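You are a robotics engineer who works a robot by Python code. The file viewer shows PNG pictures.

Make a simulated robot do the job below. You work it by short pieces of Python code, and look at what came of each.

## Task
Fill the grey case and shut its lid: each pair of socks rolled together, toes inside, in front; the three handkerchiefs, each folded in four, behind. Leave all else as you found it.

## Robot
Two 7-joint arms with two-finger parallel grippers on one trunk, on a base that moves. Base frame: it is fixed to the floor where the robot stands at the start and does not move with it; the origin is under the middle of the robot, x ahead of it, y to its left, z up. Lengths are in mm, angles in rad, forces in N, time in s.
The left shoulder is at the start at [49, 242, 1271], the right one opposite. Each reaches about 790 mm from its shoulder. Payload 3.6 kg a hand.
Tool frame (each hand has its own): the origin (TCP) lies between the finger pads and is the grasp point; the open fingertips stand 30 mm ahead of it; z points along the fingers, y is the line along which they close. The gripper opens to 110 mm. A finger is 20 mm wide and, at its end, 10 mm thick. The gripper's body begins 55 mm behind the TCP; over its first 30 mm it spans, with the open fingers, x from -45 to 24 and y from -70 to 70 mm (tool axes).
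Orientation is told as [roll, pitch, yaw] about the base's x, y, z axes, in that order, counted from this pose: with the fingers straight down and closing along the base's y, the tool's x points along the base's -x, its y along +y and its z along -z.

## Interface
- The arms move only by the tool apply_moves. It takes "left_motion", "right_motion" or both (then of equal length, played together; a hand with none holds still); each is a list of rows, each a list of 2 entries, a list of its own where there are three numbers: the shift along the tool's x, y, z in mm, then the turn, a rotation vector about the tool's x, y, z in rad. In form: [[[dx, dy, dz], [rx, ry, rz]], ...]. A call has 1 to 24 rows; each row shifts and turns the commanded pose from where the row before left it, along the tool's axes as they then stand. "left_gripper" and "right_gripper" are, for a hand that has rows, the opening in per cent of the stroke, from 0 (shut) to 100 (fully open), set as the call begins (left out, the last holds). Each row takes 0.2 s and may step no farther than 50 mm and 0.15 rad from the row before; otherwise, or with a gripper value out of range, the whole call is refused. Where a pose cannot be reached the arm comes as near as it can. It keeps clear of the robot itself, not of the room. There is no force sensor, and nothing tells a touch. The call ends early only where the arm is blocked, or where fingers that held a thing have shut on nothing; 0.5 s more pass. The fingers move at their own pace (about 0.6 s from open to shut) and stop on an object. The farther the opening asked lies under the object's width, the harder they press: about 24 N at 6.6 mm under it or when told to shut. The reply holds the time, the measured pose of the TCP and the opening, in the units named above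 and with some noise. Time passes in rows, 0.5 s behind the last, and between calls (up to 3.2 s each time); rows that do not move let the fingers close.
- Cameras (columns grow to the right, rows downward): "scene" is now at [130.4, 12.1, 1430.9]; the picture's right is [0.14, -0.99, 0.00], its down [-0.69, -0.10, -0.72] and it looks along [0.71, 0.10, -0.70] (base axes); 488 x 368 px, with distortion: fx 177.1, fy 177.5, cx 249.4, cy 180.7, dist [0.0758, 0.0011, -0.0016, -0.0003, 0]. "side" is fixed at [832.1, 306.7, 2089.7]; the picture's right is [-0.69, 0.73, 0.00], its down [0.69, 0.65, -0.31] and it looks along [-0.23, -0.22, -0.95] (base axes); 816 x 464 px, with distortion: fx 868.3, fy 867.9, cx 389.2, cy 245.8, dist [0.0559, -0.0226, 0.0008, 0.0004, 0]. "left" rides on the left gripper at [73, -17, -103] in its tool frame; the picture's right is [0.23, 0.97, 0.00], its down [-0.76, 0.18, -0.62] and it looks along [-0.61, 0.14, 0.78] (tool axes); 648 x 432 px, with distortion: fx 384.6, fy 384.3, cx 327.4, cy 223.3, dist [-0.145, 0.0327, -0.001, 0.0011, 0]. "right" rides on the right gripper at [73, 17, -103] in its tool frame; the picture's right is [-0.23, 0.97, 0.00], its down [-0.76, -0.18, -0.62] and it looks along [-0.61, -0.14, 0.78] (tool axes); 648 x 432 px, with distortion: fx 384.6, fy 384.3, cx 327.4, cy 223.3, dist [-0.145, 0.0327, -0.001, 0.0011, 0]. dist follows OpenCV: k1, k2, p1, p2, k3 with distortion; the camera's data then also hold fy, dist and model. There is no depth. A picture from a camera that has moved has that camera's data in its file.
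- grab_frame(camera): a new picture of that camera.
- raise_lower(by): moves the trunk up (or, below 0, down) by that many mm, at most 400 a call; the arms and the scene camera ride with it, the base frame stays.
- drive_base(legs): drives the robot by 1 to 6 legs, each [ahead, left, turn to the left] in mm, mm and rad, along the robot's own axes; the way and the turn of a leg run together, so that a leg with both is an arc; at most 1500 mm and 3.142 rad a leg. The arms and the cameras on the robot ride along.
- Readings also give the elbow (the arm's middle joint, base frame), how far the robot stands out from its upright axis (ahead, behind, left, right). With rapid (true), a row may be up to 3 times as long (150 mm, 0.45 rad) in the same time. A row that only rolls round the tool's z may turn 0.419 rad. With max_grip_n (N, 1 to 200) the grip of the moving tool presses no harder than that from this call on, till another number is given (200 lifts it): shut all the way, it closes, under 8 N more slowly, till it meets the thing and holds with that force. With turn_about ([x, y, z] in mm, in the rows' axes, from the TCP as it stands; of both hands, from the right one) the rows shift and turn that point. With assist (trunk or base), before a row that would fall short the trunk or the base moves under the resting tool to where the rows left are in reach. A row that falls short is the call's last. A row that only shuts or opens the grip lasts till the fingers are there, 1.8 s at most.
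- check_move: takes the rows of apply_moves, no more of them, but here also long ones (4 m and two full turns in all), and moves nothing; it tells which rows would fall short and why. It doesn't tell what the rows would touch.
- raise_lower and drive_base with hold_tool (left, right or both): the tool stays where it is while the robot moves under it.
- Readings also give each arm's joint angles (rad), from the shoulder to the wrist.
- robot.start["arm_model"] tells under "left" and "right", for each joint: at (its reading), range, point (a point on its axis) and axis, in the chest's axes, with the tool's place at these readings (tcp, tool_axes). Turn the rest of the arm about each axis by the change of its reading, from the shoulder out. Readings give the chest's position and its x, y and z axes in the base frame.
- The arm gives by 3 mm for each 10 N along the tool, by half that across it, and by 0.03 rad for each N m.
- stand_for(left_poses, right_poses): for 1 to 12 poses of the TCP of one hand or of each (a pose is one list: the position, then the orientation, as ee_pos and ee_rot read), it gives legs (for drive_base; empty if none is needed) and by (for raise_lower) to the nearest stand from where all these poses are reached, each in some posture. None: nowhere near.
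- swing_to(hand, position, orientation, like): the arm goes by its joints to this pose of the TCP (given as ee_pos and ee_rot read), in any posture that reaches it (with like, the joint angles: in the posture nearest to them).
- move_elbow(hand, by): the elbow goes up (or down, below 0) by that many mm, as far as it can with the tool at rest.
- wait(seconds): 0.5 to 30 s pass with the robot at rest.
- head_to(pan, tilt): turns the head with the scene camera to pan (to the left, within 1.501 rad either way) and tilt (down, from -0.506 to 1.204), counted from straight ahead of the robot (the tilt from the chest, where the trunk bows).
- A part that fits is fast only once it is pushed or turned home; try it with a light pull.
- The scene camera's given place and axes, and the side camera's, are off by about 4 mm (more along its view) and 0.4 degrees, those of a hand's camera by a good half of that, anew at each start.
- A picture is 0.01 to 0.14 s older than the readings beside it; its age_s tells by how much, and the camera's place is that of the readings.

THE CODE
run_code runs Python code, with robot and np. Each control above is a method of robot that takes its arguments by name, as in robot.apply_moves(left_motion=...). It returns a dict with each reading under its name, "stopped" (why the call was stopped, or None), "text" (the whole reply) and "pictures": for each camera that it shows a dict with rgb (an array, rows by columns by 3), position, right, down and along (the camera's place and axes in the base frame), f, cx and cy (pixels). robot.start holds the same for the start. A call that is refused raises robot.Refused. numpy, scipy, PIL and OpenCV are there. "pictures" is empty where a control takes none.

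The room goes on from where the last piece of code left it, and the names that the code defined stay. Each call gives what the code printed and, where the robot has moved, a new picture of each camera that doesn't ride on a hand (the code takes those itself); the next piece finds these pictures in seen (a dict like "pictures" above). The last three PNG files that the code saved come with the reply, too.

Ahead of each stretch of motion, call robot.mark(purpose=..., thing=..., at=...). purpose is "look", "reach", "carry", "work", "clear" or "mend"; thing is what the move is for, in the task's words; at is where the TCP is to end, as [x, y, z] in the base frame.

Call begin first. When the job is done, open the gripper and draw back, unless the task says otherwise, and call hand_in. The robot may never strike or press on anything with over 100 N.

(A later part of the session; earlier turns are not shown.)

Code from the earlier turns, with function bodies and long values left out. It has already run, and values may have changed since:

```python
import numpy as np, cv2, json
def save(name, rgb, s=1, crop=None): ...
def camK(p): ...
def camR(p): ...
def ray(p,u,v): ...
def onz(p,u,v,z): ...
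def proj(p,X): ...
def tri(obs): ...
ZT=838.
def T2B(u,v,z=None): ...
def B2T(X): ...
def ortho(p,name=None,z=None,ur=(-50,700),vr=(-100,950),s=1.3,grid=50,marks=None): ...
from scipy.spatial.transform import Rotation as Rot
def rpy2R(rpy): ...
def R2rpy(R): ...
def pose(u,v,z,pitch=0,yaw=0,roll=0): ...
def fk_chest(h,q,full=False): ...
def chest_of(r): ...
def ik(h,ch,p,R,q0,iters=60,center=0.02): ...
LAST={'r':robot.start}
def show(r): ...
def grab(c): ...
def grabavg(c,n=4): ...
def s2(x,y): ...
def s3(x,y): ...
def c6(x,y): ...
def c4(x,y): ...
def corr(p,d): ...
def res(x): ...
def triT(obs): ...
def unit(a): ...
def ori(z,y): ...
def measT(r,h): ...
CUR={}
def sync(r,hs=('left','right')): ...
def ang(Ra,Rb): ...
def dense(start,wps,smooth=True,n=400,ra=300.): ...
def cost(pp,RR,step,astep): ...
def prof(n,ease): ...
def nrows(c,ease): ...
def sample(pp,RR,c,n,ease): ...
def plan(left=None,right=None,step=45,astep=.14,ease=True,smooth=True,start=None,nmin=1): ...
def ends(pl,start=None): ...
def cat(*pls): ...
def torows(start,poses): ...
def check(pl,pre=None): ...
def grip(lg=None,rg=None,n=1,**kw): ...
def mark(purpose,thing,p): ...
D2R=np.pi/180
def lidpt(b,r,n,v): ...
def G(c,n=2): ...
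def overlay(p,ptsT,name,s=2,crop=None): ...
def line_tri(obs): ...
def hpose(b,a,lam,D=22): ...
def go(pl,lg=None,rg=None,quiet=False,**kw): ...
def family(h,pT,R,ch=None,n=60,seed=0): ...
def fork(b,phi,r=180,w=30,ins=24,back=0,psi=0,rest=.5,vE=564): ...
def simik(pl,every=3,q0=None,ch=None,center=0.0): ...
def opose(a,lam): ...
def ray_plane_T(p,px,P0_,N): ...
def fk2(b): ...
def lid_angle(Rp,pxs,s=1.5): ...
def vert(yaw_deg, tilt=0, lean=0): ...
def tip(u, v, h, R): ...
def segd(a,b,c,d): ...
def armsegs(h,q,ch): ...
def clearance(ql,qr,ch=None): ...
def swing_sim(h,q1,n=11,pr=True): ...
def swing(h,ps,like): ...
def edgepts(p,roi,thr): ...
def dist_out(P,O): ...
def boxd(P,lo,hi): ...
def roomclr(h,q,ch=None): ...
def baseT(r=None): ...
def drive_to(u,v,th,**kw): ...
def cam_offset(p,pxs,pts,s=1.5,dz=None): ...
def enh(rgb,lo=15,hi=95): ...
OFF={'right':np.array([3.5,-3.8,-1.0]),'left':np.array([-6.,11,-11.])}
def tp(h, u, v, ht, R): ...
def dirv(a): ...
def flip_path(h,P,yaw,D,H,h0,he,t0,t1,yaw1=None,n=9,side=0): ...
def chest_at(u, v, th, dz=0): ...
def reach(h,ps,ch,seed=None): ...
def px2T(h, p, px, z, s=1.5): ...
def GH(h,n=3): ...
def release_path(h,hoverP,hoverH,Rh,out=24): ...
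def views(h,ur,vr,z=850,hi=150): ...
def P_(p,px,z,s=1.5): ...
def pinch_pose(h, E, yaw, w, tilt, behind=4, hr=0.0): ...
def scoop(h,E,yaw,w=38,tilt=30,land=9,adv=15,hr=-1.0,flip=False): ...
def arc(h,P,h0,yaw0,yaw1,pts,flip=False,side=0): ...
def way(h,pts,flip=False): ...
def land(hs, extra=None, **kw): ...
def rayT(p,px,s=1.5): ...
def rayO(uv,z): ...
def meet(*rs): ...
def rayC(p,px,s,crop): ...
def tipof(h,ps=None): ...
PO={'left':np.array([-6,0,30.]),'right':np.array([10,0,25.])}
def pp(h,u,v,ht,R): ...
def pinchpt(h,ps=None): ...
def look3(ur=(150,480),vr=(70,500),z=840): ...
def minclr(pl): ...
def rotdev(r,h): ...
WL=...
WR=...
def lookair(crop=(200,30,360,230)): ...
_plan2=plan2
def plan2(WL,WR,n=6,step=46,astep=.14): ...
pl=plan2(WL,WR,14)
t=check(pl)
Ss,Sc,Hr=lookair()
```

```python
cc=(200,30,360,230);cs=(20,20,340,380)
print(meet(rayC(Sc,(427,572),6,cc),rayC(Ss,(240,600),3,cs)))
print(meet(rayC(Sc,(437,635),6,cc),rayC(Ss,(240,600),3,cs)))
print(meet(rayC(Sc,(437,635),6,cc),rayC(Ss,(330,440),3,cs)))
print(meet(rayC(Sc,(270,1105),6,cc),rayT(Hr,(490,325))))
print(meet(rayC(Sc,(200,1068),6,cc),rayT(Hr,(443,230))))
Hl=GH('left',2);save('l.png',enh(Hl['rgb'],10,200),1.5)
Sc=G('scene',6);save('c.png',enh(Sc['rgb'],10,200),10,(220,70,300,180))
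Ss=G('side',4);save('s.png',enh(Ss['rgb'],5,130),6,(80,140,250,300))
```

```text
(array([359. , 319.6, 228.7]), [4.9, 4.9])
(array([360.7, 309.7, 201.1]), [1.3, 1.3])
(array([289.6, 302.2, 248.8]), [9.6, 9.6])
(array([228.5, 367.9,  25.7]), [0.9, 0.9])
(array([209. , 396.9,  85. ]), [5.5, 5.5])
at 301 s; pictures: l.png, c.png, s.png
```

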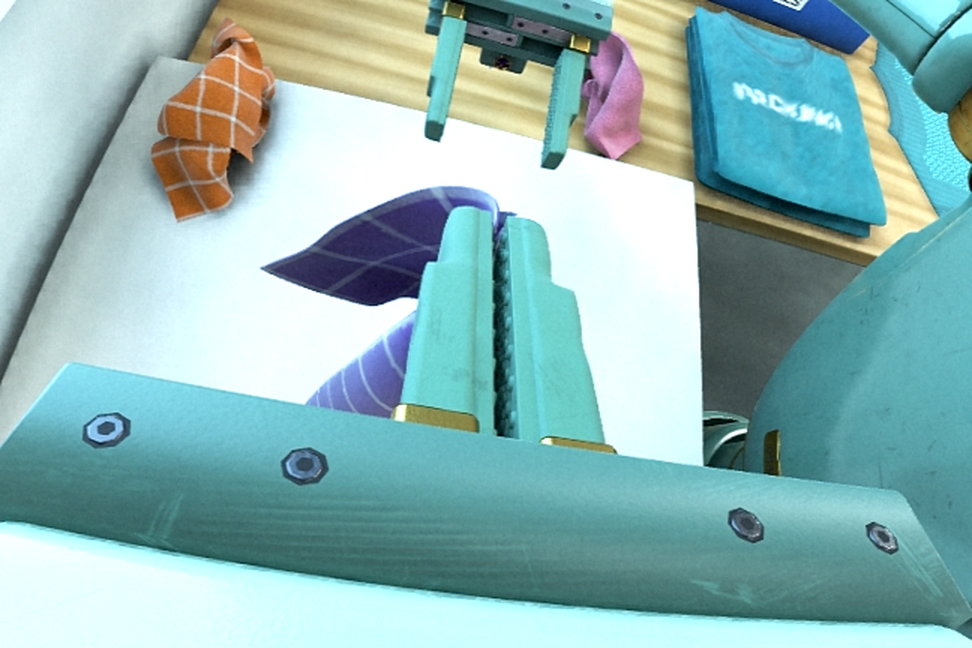

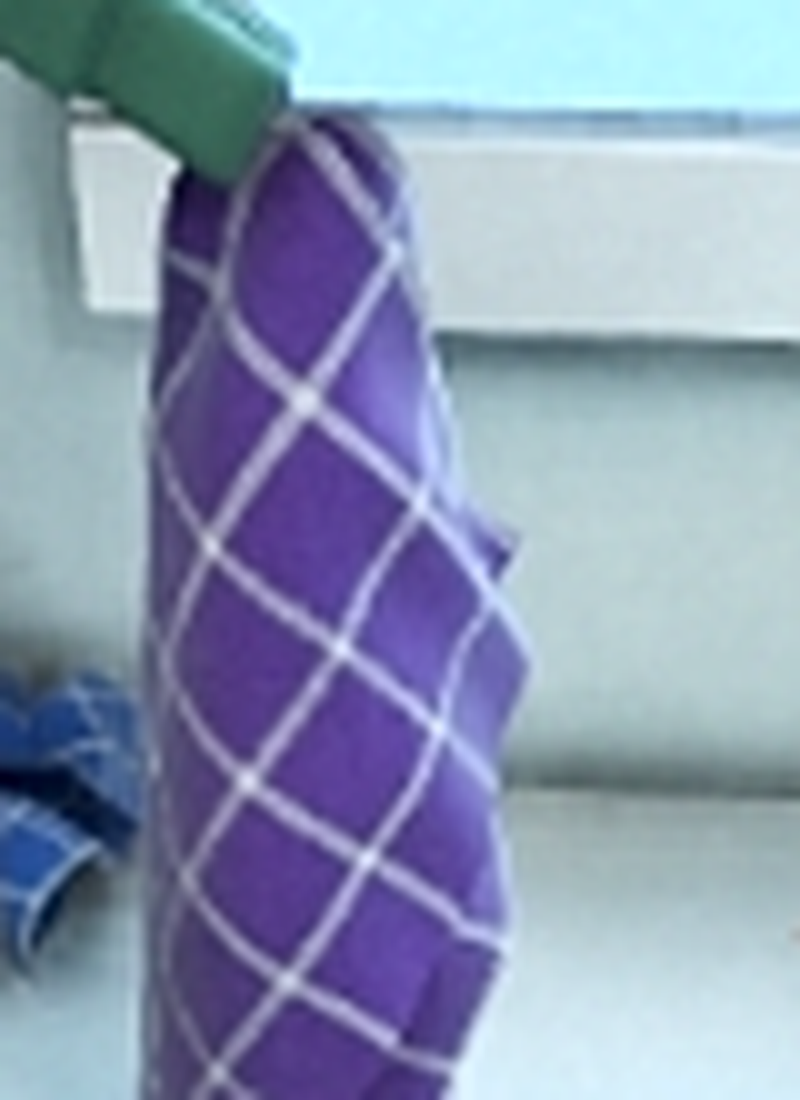

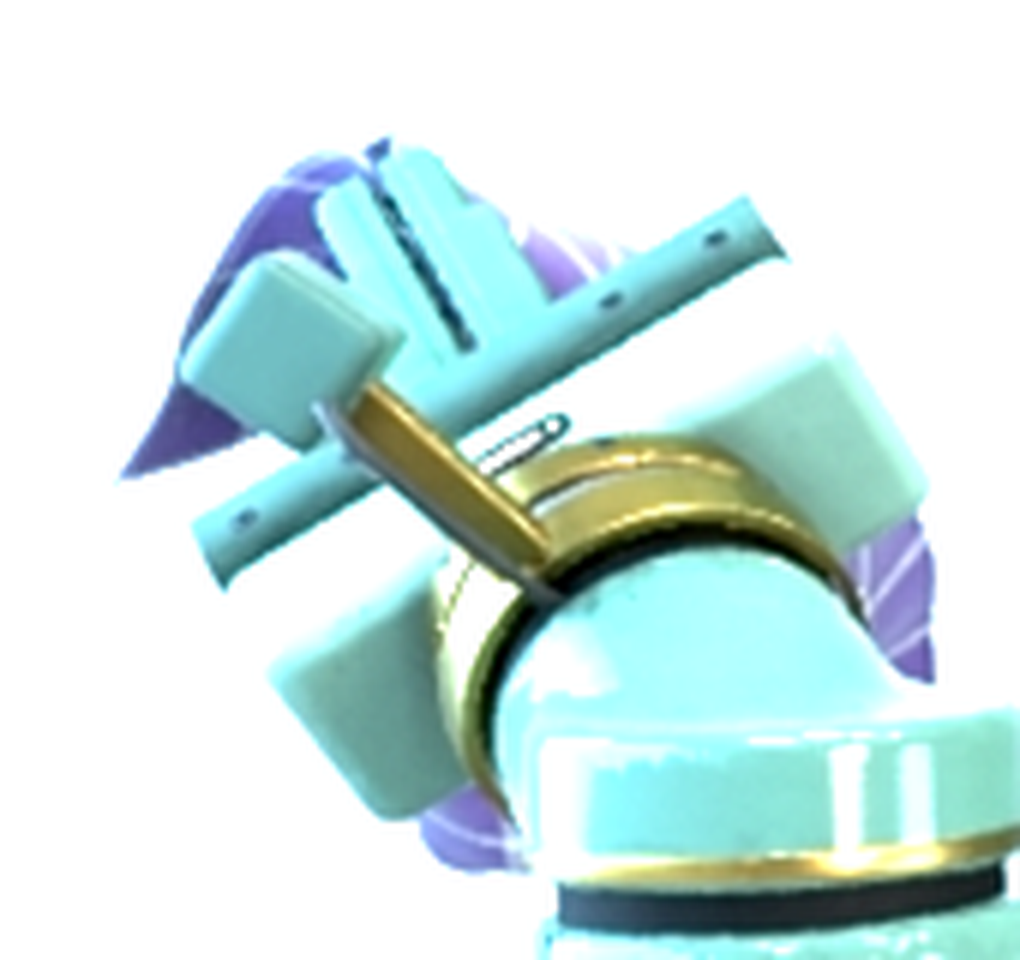

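```python
cc=(220,70,300,180);cs=(80,140,250,300)
print('A',meet(rayT(Hl,(263,268)),rayC(Ss,(122,478),6,cs)),meet(rayT(Hl,(263,268)),rayC(Ss,(122,478),6,cs),rayC(Sc,(520,535),10,cc)),meet(rayT(Hl,(263,268)),rayC(Ss,(122,478),6,cs),rayC(Sc,(532,665),10,cc)))
print('B',meet(rayT(Hl,(515,213)),rayC(Ss,(388,138),6,cs)),meet(rayT(Hl,(515,213)),rayC(Ss,(388,138),6,cs),rayC(Sc,(532,665),10,cc)),meet(rayT(Hl,(515,213)),rayC(Ss,(388,138),6,cs),rayC(Sc,(520,535),10,cc)))
print(meet(rayC(Ss,(388,138),6,cs),rayC(Sc,(532,665),10,cc)))
save('l.png',enh(Hl['rgb'],5,160),4,(160,100,400,290))
```

```text
A (array([353.3, 347. , 269.5]), [1.8, 1.8]) (array([362.2, 322.1, 230.1]), [7.1, 5.8, 9.4]) (array([367.2, 309.5, 196.7]), [7.9, 7.1, 2.3])
B (array([270.7, 349.7, 341.3]), [3.7, 3.7]) (array([263.5, 304.9, 263.8]), [10.9, 10.8, 8.1]) (array([266. , 314.7, 284.9]), [7.7, 8.2, 2.0])
(array([273.2, 305.5, 254. ]), [5.1, 5.1])
at 301 s; pictures: l.png
```

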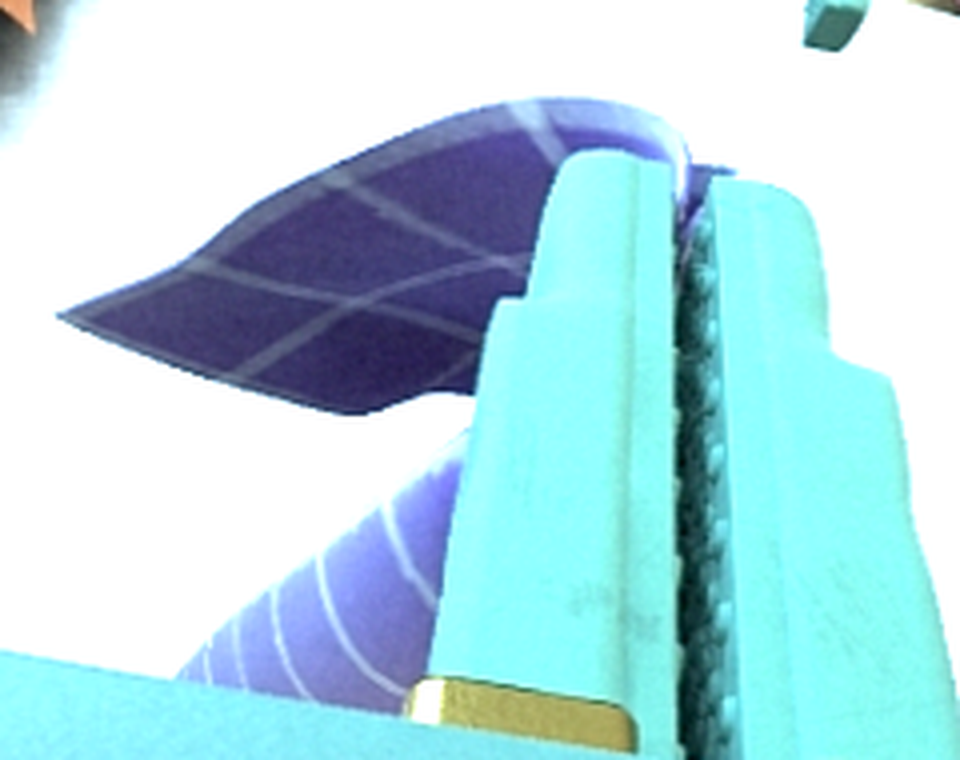

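```python
print('ftip',meet(rayC(Ss,(375,168),6,cs),rayC(Sc,(262,128),10,cc)))
Hr=GH('right',2)
print(Hr['position'],B2T(Hr['position']),B2T(Hl['position']),B2T(Sc['position']))
def pj(p,X,s=1.5,crop=(0,0)):
    q=proj(p,T2B(X[0],X[1],X[2]+ZT)[None])[0];return ((q+.5-np.array(crop[:2]))*s).round()
for X in [(353,347,270),(362,322,230),(357,335,250)]:
    print(X,'scene',pj(Sc,X,10,cc),'right',pj(Hr,X),'left',pj(Hl,X),'side',pj(Ss,X,6,cs))
# orange corner seen by left cam vs side
print(P_(Hl,(178,221),845),P_(Hl,(158,57),838),P_(Hl,(693,183),838))
save('r.png',enh(Hr['rgb'],10,200),4,(240,0,480,230))
```

```text
ftip (array([276.8, 360.9, 350. ]), [4.9, 4.9])
[ 678.09188864 -416.22553765 1149.        ] [ 283.7   96.9 1149. ] [ 292.   453.3 1314.1] [ -61.2  318.8 1283.6]
(353, 347, 270) scene [389. 402.] right [ 675. -139.] left [265. 263.] side [127. 484.]
(362, 322, 230) scene [485. 552.] right [721. -13.] left [273. 256.] side [ 93. 478.]
(357, 335, 250) scene [437. 481.] right [696. -76.] left [270. 260.] side [113. 481.]
[519.59940287 184.74809708 845.        ] [618.41270491 -17.67793814 838.        ] [  3.06561118   2.30433069 838.        ]
at 301 s; pictures: r.png
```

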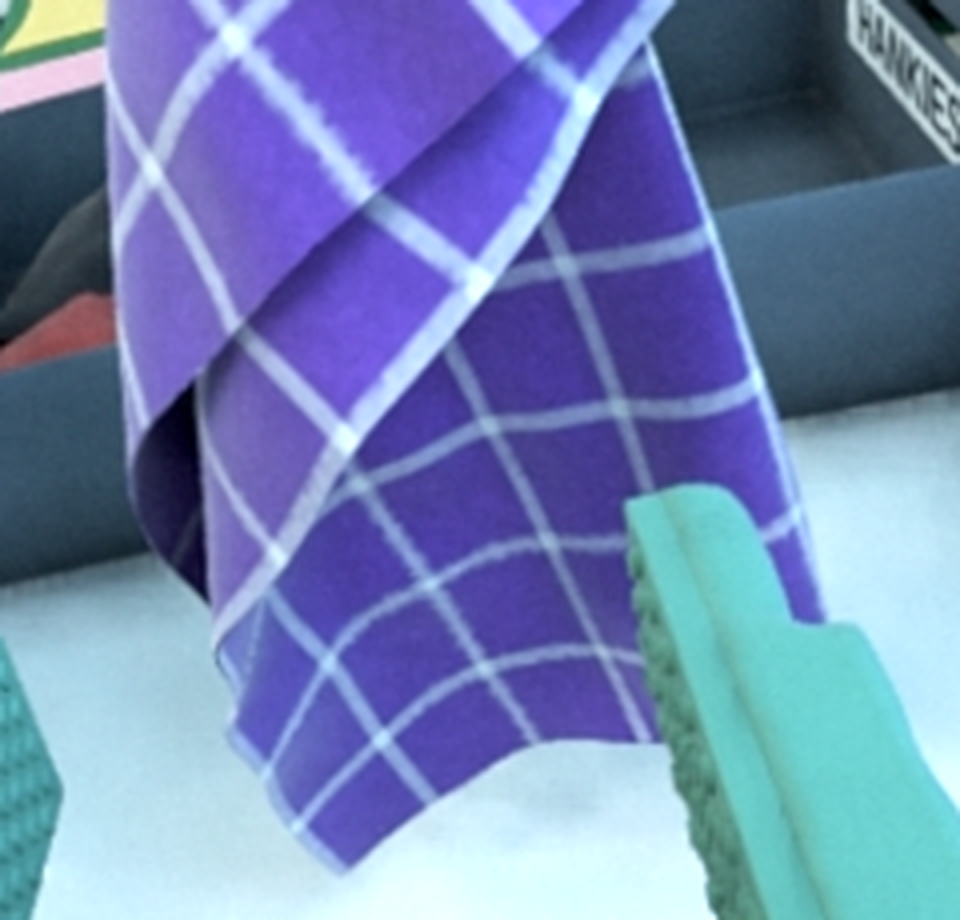

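```python
r=LAST['r'];show(r);ch=chest_of(r)
for h in('left','right'):
    print(h,[np.round(j['range'],2).tolist() for j in robot.start['arm_model'][h]['joints']] if 'joints' in robot.start['arm_model'][h] else robot.start['arm_model'][h].keys())
ql=np.array(r['left_joint angles']);qr=np.array(r['right_joint angles'])
for yaw in(165,150,135,120):
  for lean in(62,45):
    print(yaw,lean,reach('left',tp('left',185,385,350,vert(yaw,0,lean)),ch,ql))
for yaw in(0,15,30,45):
  for lean in(80,60):
    d=np.array([np.sin(yaw*D2R),-np.cos(yaw*D2R)])
    print(yaw,lean,reach('right',tp('right',*(np.array([225,314])+70*d),270,vert(yaw,0,lean)),ch,qr))
```

```text
t=297.4 stopped=None
l: T[ 276.4  384.6 1213.1] z[ 0.   -0.88 -0.47] y[-1. -0. -0.] open 2.3 q[ 1.7   0.62 -0.8   1.59 -1.55  1.6  -0.96] elb[ 122.6  710.4 1115.1]
r: T[ 264.   189.5 1059. ] z[ 0.    0.99 -0.17] y[ 1. -0. -0.] open 59.8 q[ 1.5   0.95 -1.28  1.76 -0.73  0.99 -1.56] elb[  34.9 -174.1 1070.1]
left dict_keys(['at', 'range', 'point', 'axis', 'slides', 'tcp', 'tool_axes'])
right dict_keys(['at', 'range', 'point', 'axis', 'slides', 'tcp', 'tool_axes'])
165 62 l [ 193.  398. 1214.] err 0.0 0.00 q[ 1.68  0.72 -0.79  1.77 -1.34  1.67 -1.07] elb[ 106.  735. 1113.]
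165 45 l [ 191.  392. 1221.] err 0.0 0.00 q[ 1.96  0.67 -1.01  1.69 -1.46  1.87 -1.12] elb[ 110.  720. 1178.]
150 62 l [ 199.  395. 1214.] err 0.0 0.00 q[ 1.76  0.62 -0.91  1.56 -1.28  1.91 -1.44] elb[ 123.  709. 1130.]
150 45 l [ 197.  390. 1221.] err 0.0 0.00 q[ 2.01  0.59 -1.12  1.51 -1.41  2.05 -1.5 ] elb[ 119.  698. 1193.]
135 62 l [ 205.  391. 1214.] err 0.0 0.00 q[ 1.88  0.52 -1.09  1.34 -1.28  2.2  -1.84] elb[ 137.  677. 1158.]
135 45 l [ 201.  387. 1221.] err 0.0 0.00 q[ 2.1   0.5  -1.28  1.34 -1.4   2.26 -1.93] elb[ 126.  670. 1216.]
120 62 l [ 209.  385. 1214.] err 0.0 0.00 q[ 2.04  0.39 -1.38  1.11 -1.35  2.58 -2.4 ] elb[ 143.  638. 1199.]
120 45 l [ 204.  383. 1221.] err 0.0 0.00 q[ 2.23  0.38 -1.53  1.16 -1.43  2.53 -2.45] elb[ 125.  635. 1249.]
0 80 r [ 222.  218. 1114.] err 0.0 0.00 q[ 1.6   0.98 -1.24  1.97 -0.76  0.85 -1.27] elb[  32. -180. 1092.]
0 60 r [ 222.  222. 1124.] err 0.0 0.00 q[ 1.9   0.91 -1.39  1.92 -1.09  1.08 -0.99] elb[  50. -165. 1149.]
15 80 r [ 247.  222. 1114.] err 0.0 0.00 q[ 1.61  0.79 -1.23  1.63 -0.8   1.31 -1.59] elb[  76. -138. 1087.]
15 60 r [ 246.  225. 1124.] err 0.0 0.00 q[ 1.86  0.74 -1.36  1.61 -1.05  1.44 -1.43] elb[  86. -127. 1144.]
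30 80 r [ 271.  232. 1114.] err 0.0 0.00 q[ 1.68  0.55 -1.28  1.24 -0.93  1.8  -1.92] elb[ 120.  -76. 1097.]
30 60 r [ 269.  235. 1124.] err 0.0 0.00 q[ 1.89  0.53 -1.41  1.26 -1.12  1.84 -1.86] elb[ 122.  -70. 1152.]
45 80 r [ 292.  247. 1114.] err 0.0 0.00 q[ 1.79  0.23 -1.43  0.69 -1.24  2.5  -2.52] elb[ 152.   19. 1124.]
45 60 r [ 289.  250. 1124.] err 0.0 0.00 q[ 1.96  0.25 -1.56  0.8  -1.31  2.37 -2.45] elb[ 146.   14. 1172.]
at 301 s; pictures: none, as the robot has not moved
```

```python
print(robot.start['arm_model']['left']['range'],robot.start['arm_model']['right']['range'])
pl=plan(left=[tp('left',185,385,350,vert(124,0,60))],right=[tp('right',258,222,277,vert(27,0,80))],astep=.11)
t=check(pl);minclr(pl)
if 'every row' in t:
    mark('reach','purple handkerchief',[258,222,ZT+277]);go(pl,rg=60)
    Ss,Sc,Hr=lookair()
```

```text
[[-1.15192, 2.96706], [-0.40143, 2.56563], [-2.56563, 2.56563], [0.03491, 2.51327], [-2.86234, 2.86234], [-2.86234, 2.86234], [-3.00197, 3.00197]] [[-1.15192, 2.96706], [-0.40143, 2.56563], [-2.56563, 2.56563], [0.03491, 2.51327], [-2.86234, 2.86234], [-2.86234, 2.86234], [-3.00197, 3.00197]]
check: every row is in reach
clearance [224, 219, 214, 208, 202, 196, 189, 182, 175, 171] q [ 1.93  0.4  -1.15  1.17 -1.48  2.53 -2.21] [ 1.71  0.66 -1.32  1.3  -0.86  1.77 -1.92]
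t=303.3 stopped=None
l: T[ 208.1  387.1 1215.6] z[-0.72 -0.48 -0.5 ] y[-0.56  0.83  0.  ] open 2.2 q[ 1.94  0.4  -1.15  1.17 -1.48  2.54 -2.22] elb[ 147.6  642.2 1174.7]
r: T[ 267.7  198.8 1120.6] z[-0.44  0.88 -0.17] y[0.89 0.45 0.  ] open 59.8 q[ 1.71  0.66 -1.32  1.31 -0.85  1.76 -1.91] elb[ 102.1 -107.1 1105. ]
at 306 s; pictures: scene, side, r.png, c.png, s.png
```

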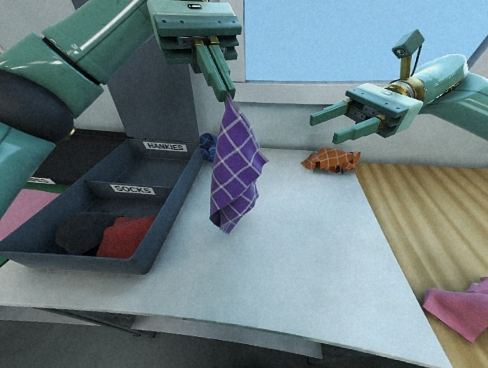

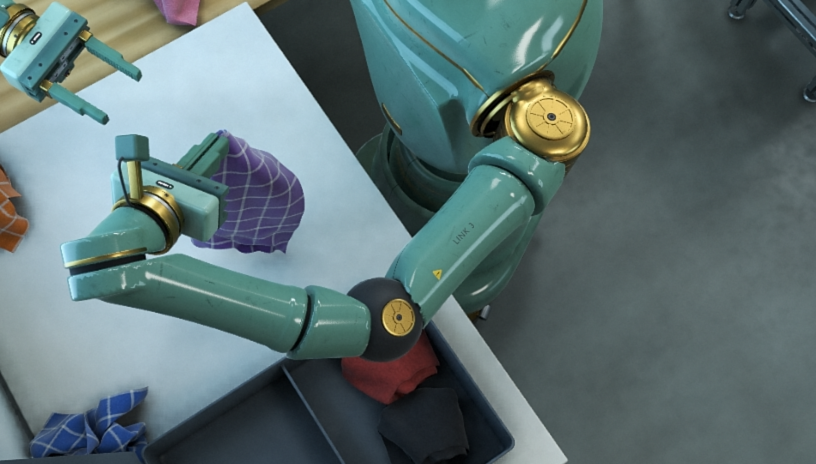

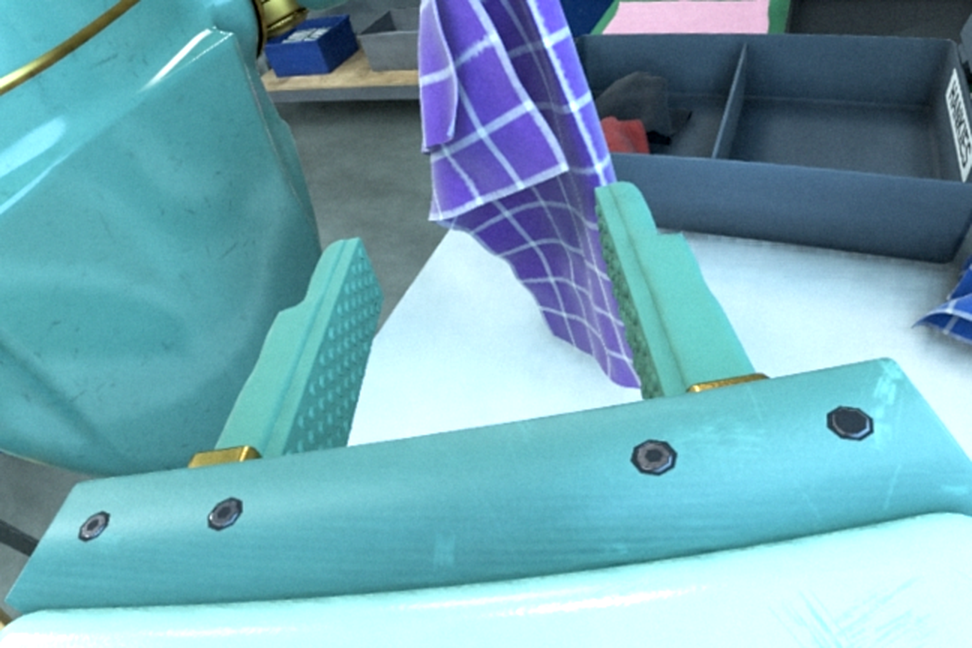

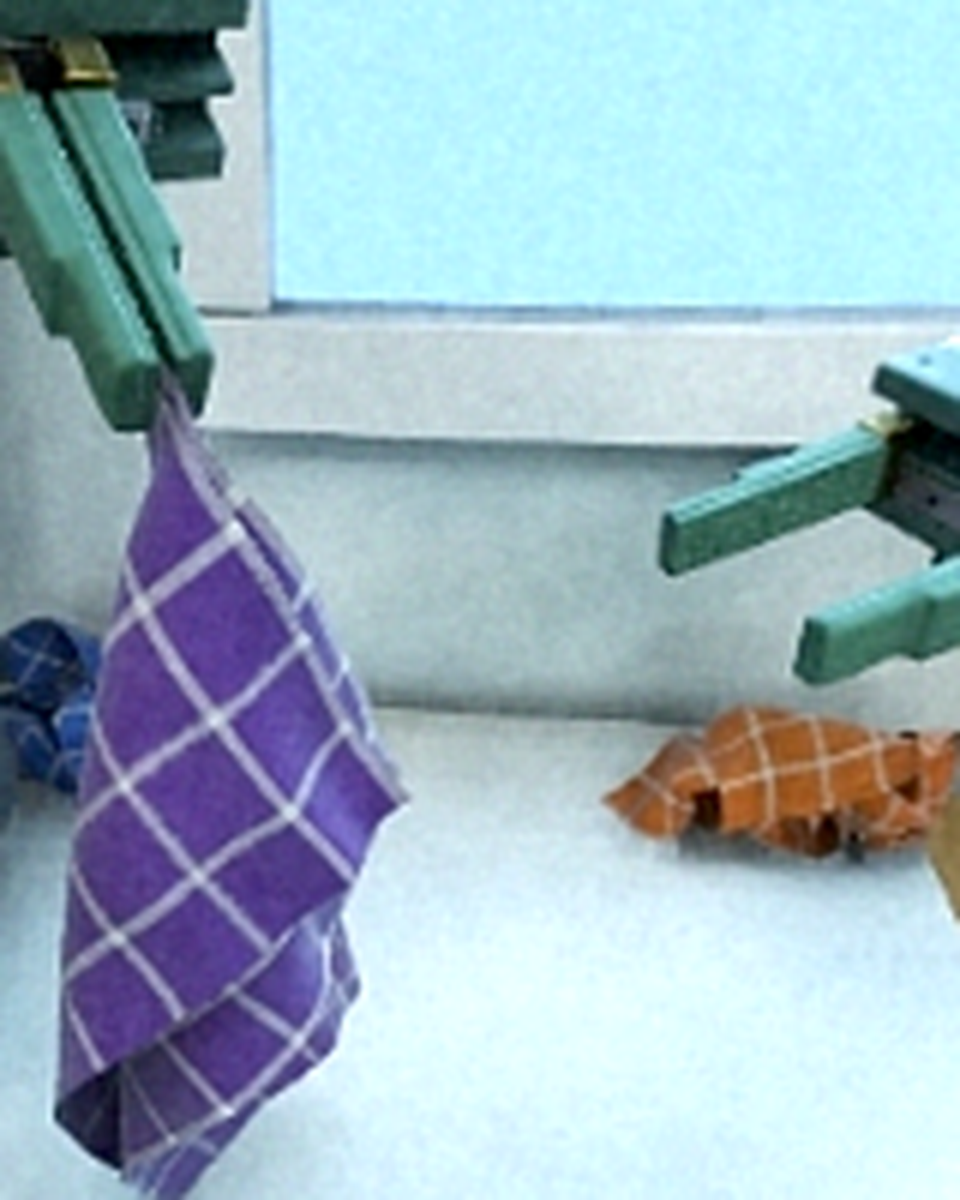

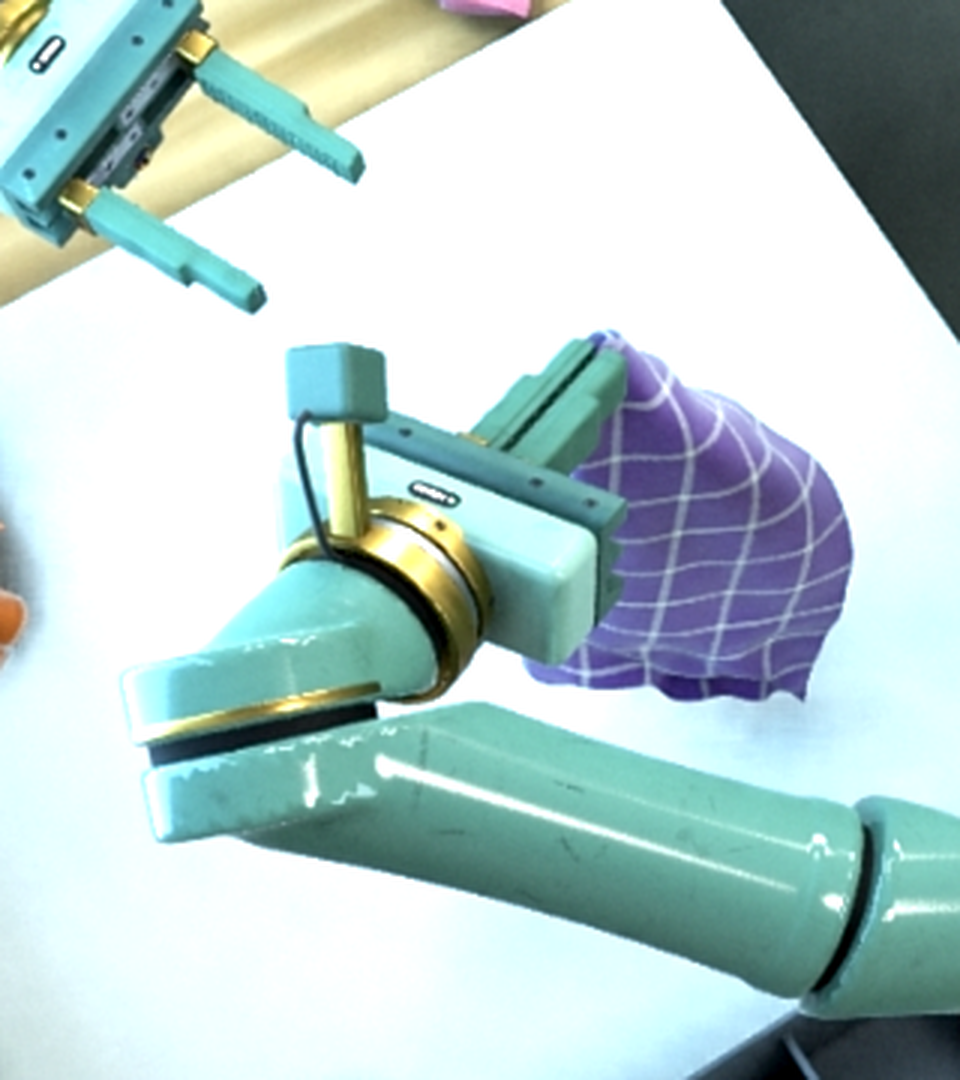

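```python
Hr=GH('right',3);Sc=G('scene',4);Hl=GH('left',2);Ss=G('side',2)
cr=(240,0,450,280);cc=(195,85,285,245)
save('r.png',enh(Hr['rgb'],10,200),4,cr);save('c.png',enh(Sc['rgb'],10,200),7,cc);save('l.png',enh(Hl['rgb'],10,200),1.5)
```

```text
at 307 s; pictures: r.png, c.png, l.png
```

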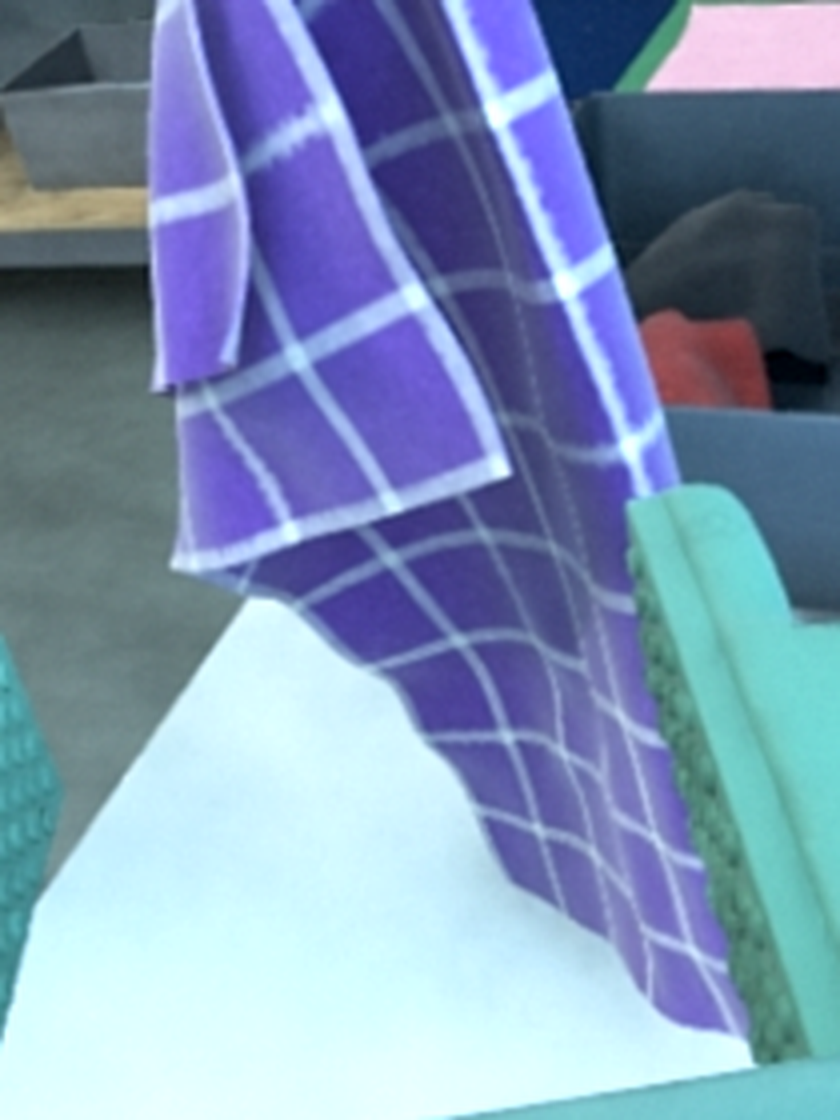

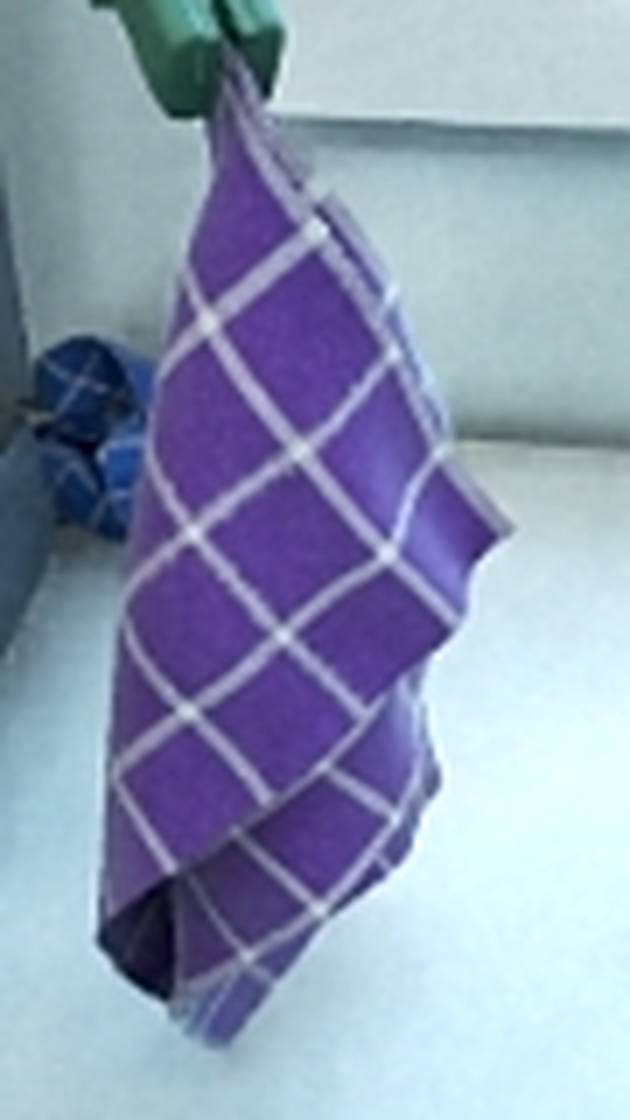

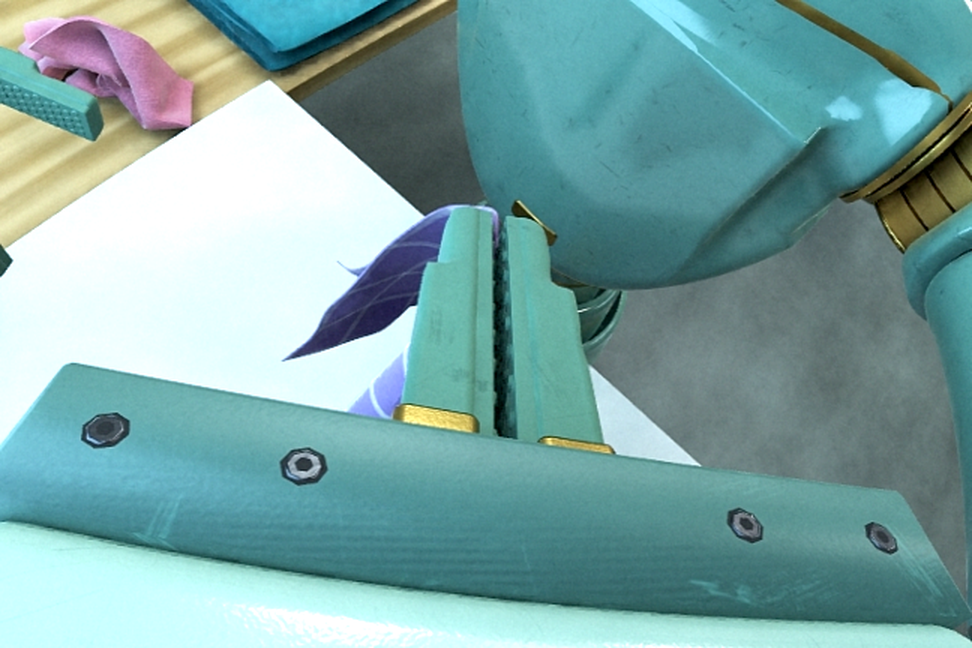

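```python
rr=lambda x,y:rayC(Hr,(x,y),4,cr);rc=lambda x,y:rayC(Sc,(x,y),7,cc);rl=lambda x,y:rayT(Hl,(x,y))
print('outer c',meet(rr(230,365),rc(514,530)),meet(rr(230,365),rl(337,262)),meet(rr(230,365),rc(514,530),rl(337,262)))
print('outer e1',meet(rr(238,187),rc(445,450)))
print('outer h1',meet(rr(158,392),rc(462,625)))
print('inner c',meet(rr(508,472),rl(283,361)))
print('inner e1',meet(rr(422,293),rl(320,322)), meet(rr(422,293),rl(330,303)))
print('inner h?',meet(rr(392,508),rl(345,345)),meet(rr(392,508),rl(378,335)),meet(rr(290,535),rl(378,335)),meet(rr(290,535),rl(410,308)))
print('inner',meet(rr(175,570),rc(400,820)),meet(rr(175,570),rc(320,910)),meet(rr(290,535),rc(430,740)))
save('l.png',enh(Hl['rgb'],5,160),6,(170,120,340,290))
```

```text
outer c (array([187.2, 315.1, 252. ]), [1.4, 1.4]) (array([183.7, 319.2, 247.8]), [0.7, 0.7]) (array([185.9, 317.6, 251. ]), [1.9, 3.1, 3.1])
outer e1 (array([186.5, 333.1, 274.6]), [1.5, 1.5])
outer h1 (array([163.2, 325.4, 240.1]), [2.0, 2.0])
inner c (array([227.2, 328.1, 222.7]), [1.1, 1.1])
inner e1 (array([211. , 336.9, 251.7]), [1.1, 1.1]) (array([206.9, 335.9, 253.1]), [5.6, 5.6])
inner h? (array([197.9, 337.4, 205.7]), [1.7, 1.7]) (array([186.6, 345.8, 199.6]), [4.0, 4.0]) (array([175.6, 340.5, 194.4]), [5.9, 5.9]) (array([161.3, 345.1, 191.4]), [4.0, 4.0])
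inner (array([142.3, 337.4, 188.2]), [2.8, 2.8]) (array([124.6, 356.9, 170.4]), [2.3, 2.3]) (array([169.6, 336. , 195.5]), [2.6, 2.6])
at 307 s; pictures: l.png
```

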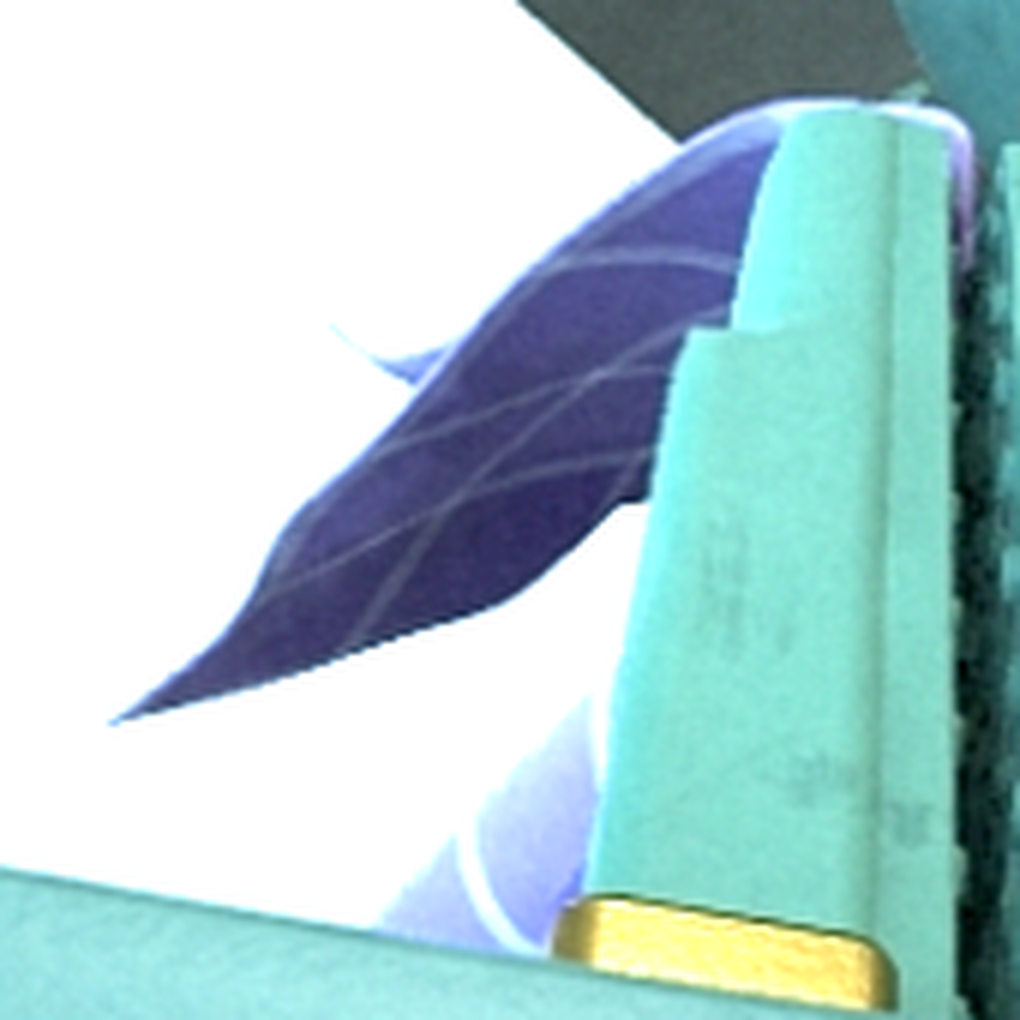

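```python
def rolled(yaw,lean,roll):return vert(yaw,0,lean)@Rot.from_euler('z',roll,degrees=True).as_matrix()
Rg=rolled(29,84,14);print(Rg.round(2))
F=np.array([188,341,248.])
pts={'oc':(186,317,251),'oe1':(186.5,333,274.6),'oh1':(163,325,240),'ic':(227,328,223),'ie1':(211,337,252),'ih1':(198,337,206),'o11':meet(rr(155,215),rc(388,552))[0],'i11':meet(rr(295,355),rl(170*1.5+460/4,120*1.5+497/4))[0]}
for k,p in pts.items():print(k,np.round(p),(Rg.T@(np.array(p)-F)).round(1))
```

```text
[[ 0.16  0.86 -0.48]
 [ 0.21  0.45  0.87]
 [ 0.96 -0.24 -0.1 ]]
oc [186 317 251] [ -2.4 -13.2 -20.2]
oe1 [186. 333. 275.] [ 23.8 -11.3  -9. ]
oh1 [163 325 240] [-15.1 -26.8  -1. ]
ic [227 328 223] [-20.5  33.8 -27.5]
ie1 [211 337 252] [  6.8  17.  -15. ]
ih1 [198 337 206] [-39.7  16.9  -3.9]
o11 [160. 344. 264.] [ 11.9 -26.8  14.3]
i11 [184. 340. 237.] [-11.7  -1.4   2.5]
at 307 s; pictures: none, as the robot has not moved
```

```python
F=np.array([186,344.5,247.5]);z=Rg[:,2]
pl=plan(right=[tp('right',*(F-60*z),Rg),tp('right',*F,Rg)],step=35)
t=check(pl)
if 'every row' in t:
    mark('reach','purple handkerchief',F+[0,0,ZT]);go(pl,rg=84)
    Hr=GH('right',2);Sc=G('scene',3);Hl=GH('left',1)
    save('r.png',enh(Hr['rgb'],10,200),1.5);save('c.png',enh(Sc['rgb'],10,200),6,(195,85,345,245));save('l.png',enh(Hl['rgb'],10,200),1.5)
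```

```text
check: every row is in reach
t=308.9 stopped=None
l: T[ 208.   387.1 1214.9] z[-0.72 -0.48 -0.5 ] y[-0.56  0.83  0.  ] open 2.2 q[ 1.93  0.4  -1.15  1.17 -1.48  2.54 -2.21] elb[ 147.2  642.2 1174.1]
r: T[ 197.2  323.  1089.1] z[-0.48  0.87 -0.1 ] y[ 0.86  0.45 -0.24] open 83.8 q[ 1.61  0.54 -1.36  1.63 -0.68  1.25 -1.47] elb[ 118.5  -74.3 1077.1]
at 311 s; pictures: scene, side, r.png, c.png, l.png
```

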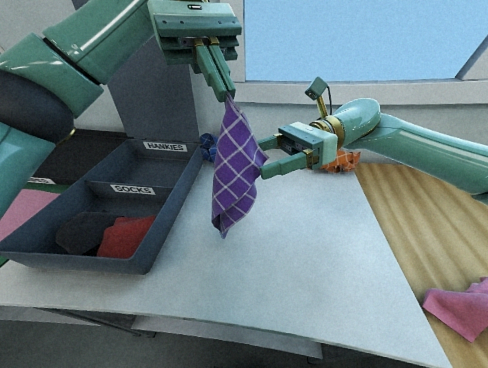

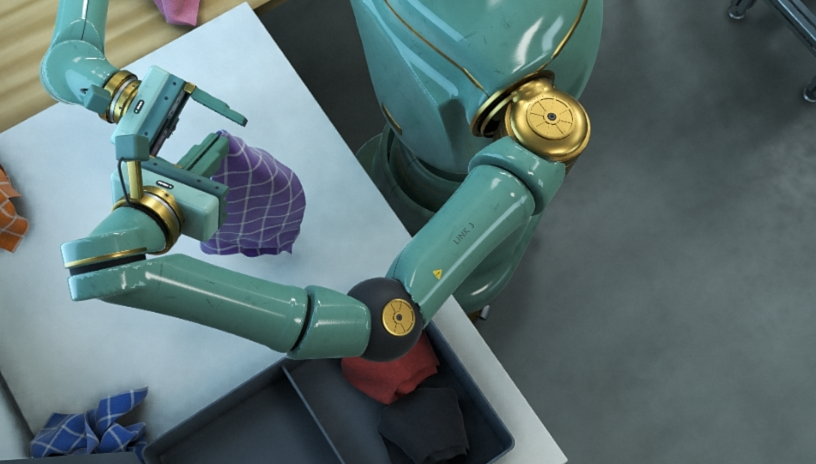

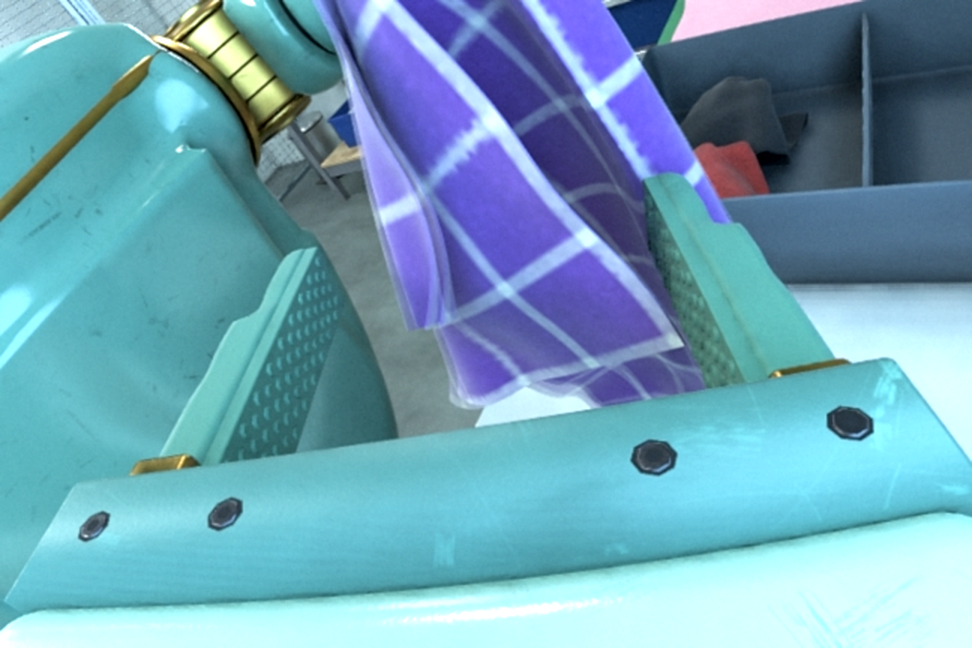

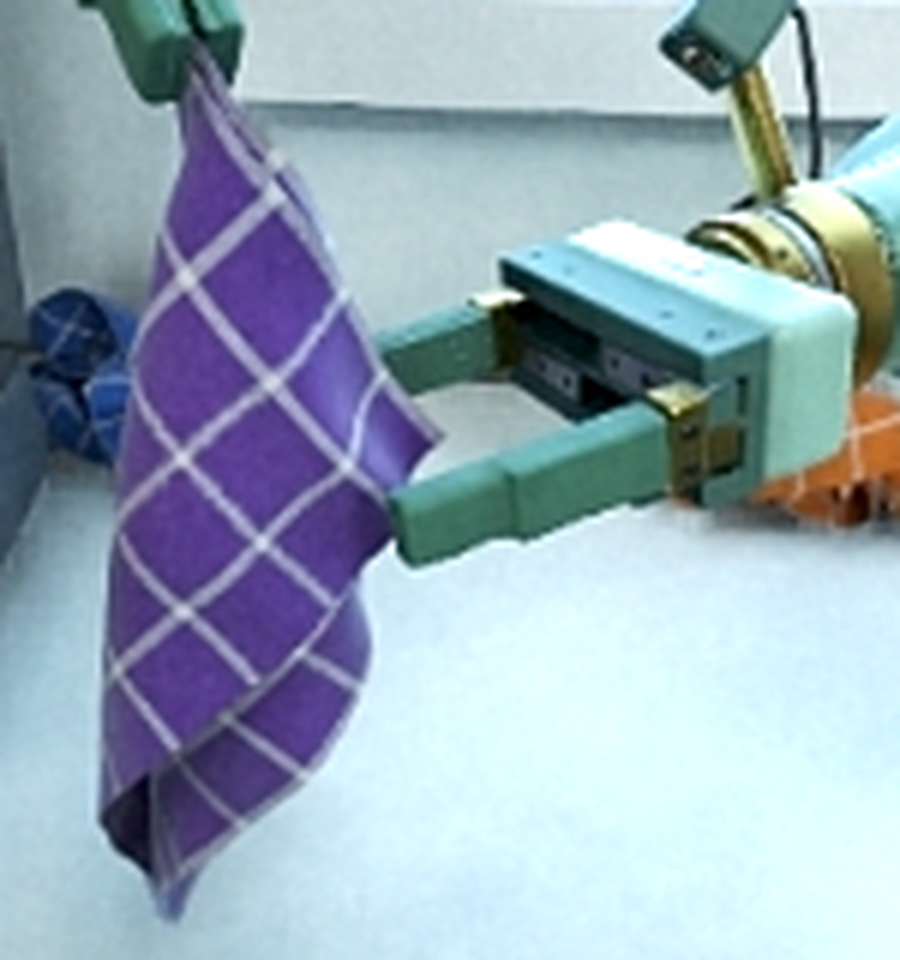

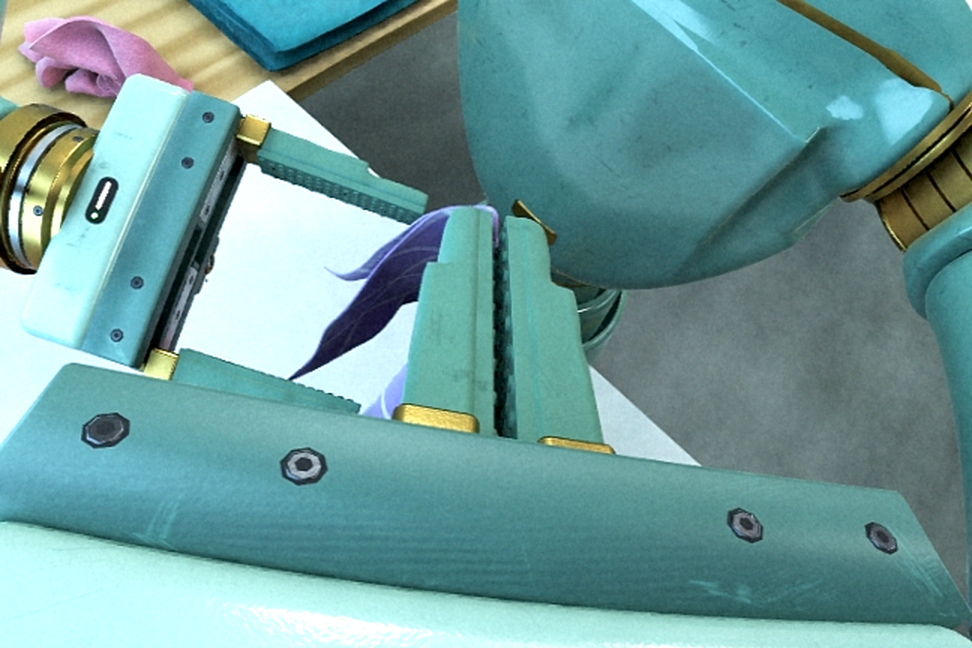

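```python
grip(rg=0)
Hr=GH('right',2);Sc=G('scene',3);Hl=GH('left',1)
save('r.png',enh(Hr['rgb'],10,200),1.5);save('c.png',enh(Sc['rgb'],10,200),6,(195,85,345,245));save('l.png',enh(Hl['rgb'],10,200),1.5)
```

```text
t=312.0 stopped=None
l: T[ 208.   387.  1214.9] z[-0.72 -0.48 -0.5 ] y[-0.56  0.83  0.  ] open 2.2 q[ 1.93  0.4  -1.15  1.17 -1.48  2.54 -2.21] elb[ 147.2  642.2 1174.1]
r: T[ 197.1  322.2 1089.1] z[-0.48  0.87 -0.1 ] y[ 0.86  0.45 -0.24] open 2.2 q[ 1.61  0.55 -1.36  1.63 -0.68  1.25 -1.47] elb[ 117.9  -75.5 1075.9]
at 314 s; pictures: scene, side, r.png, c.png, l.png
```

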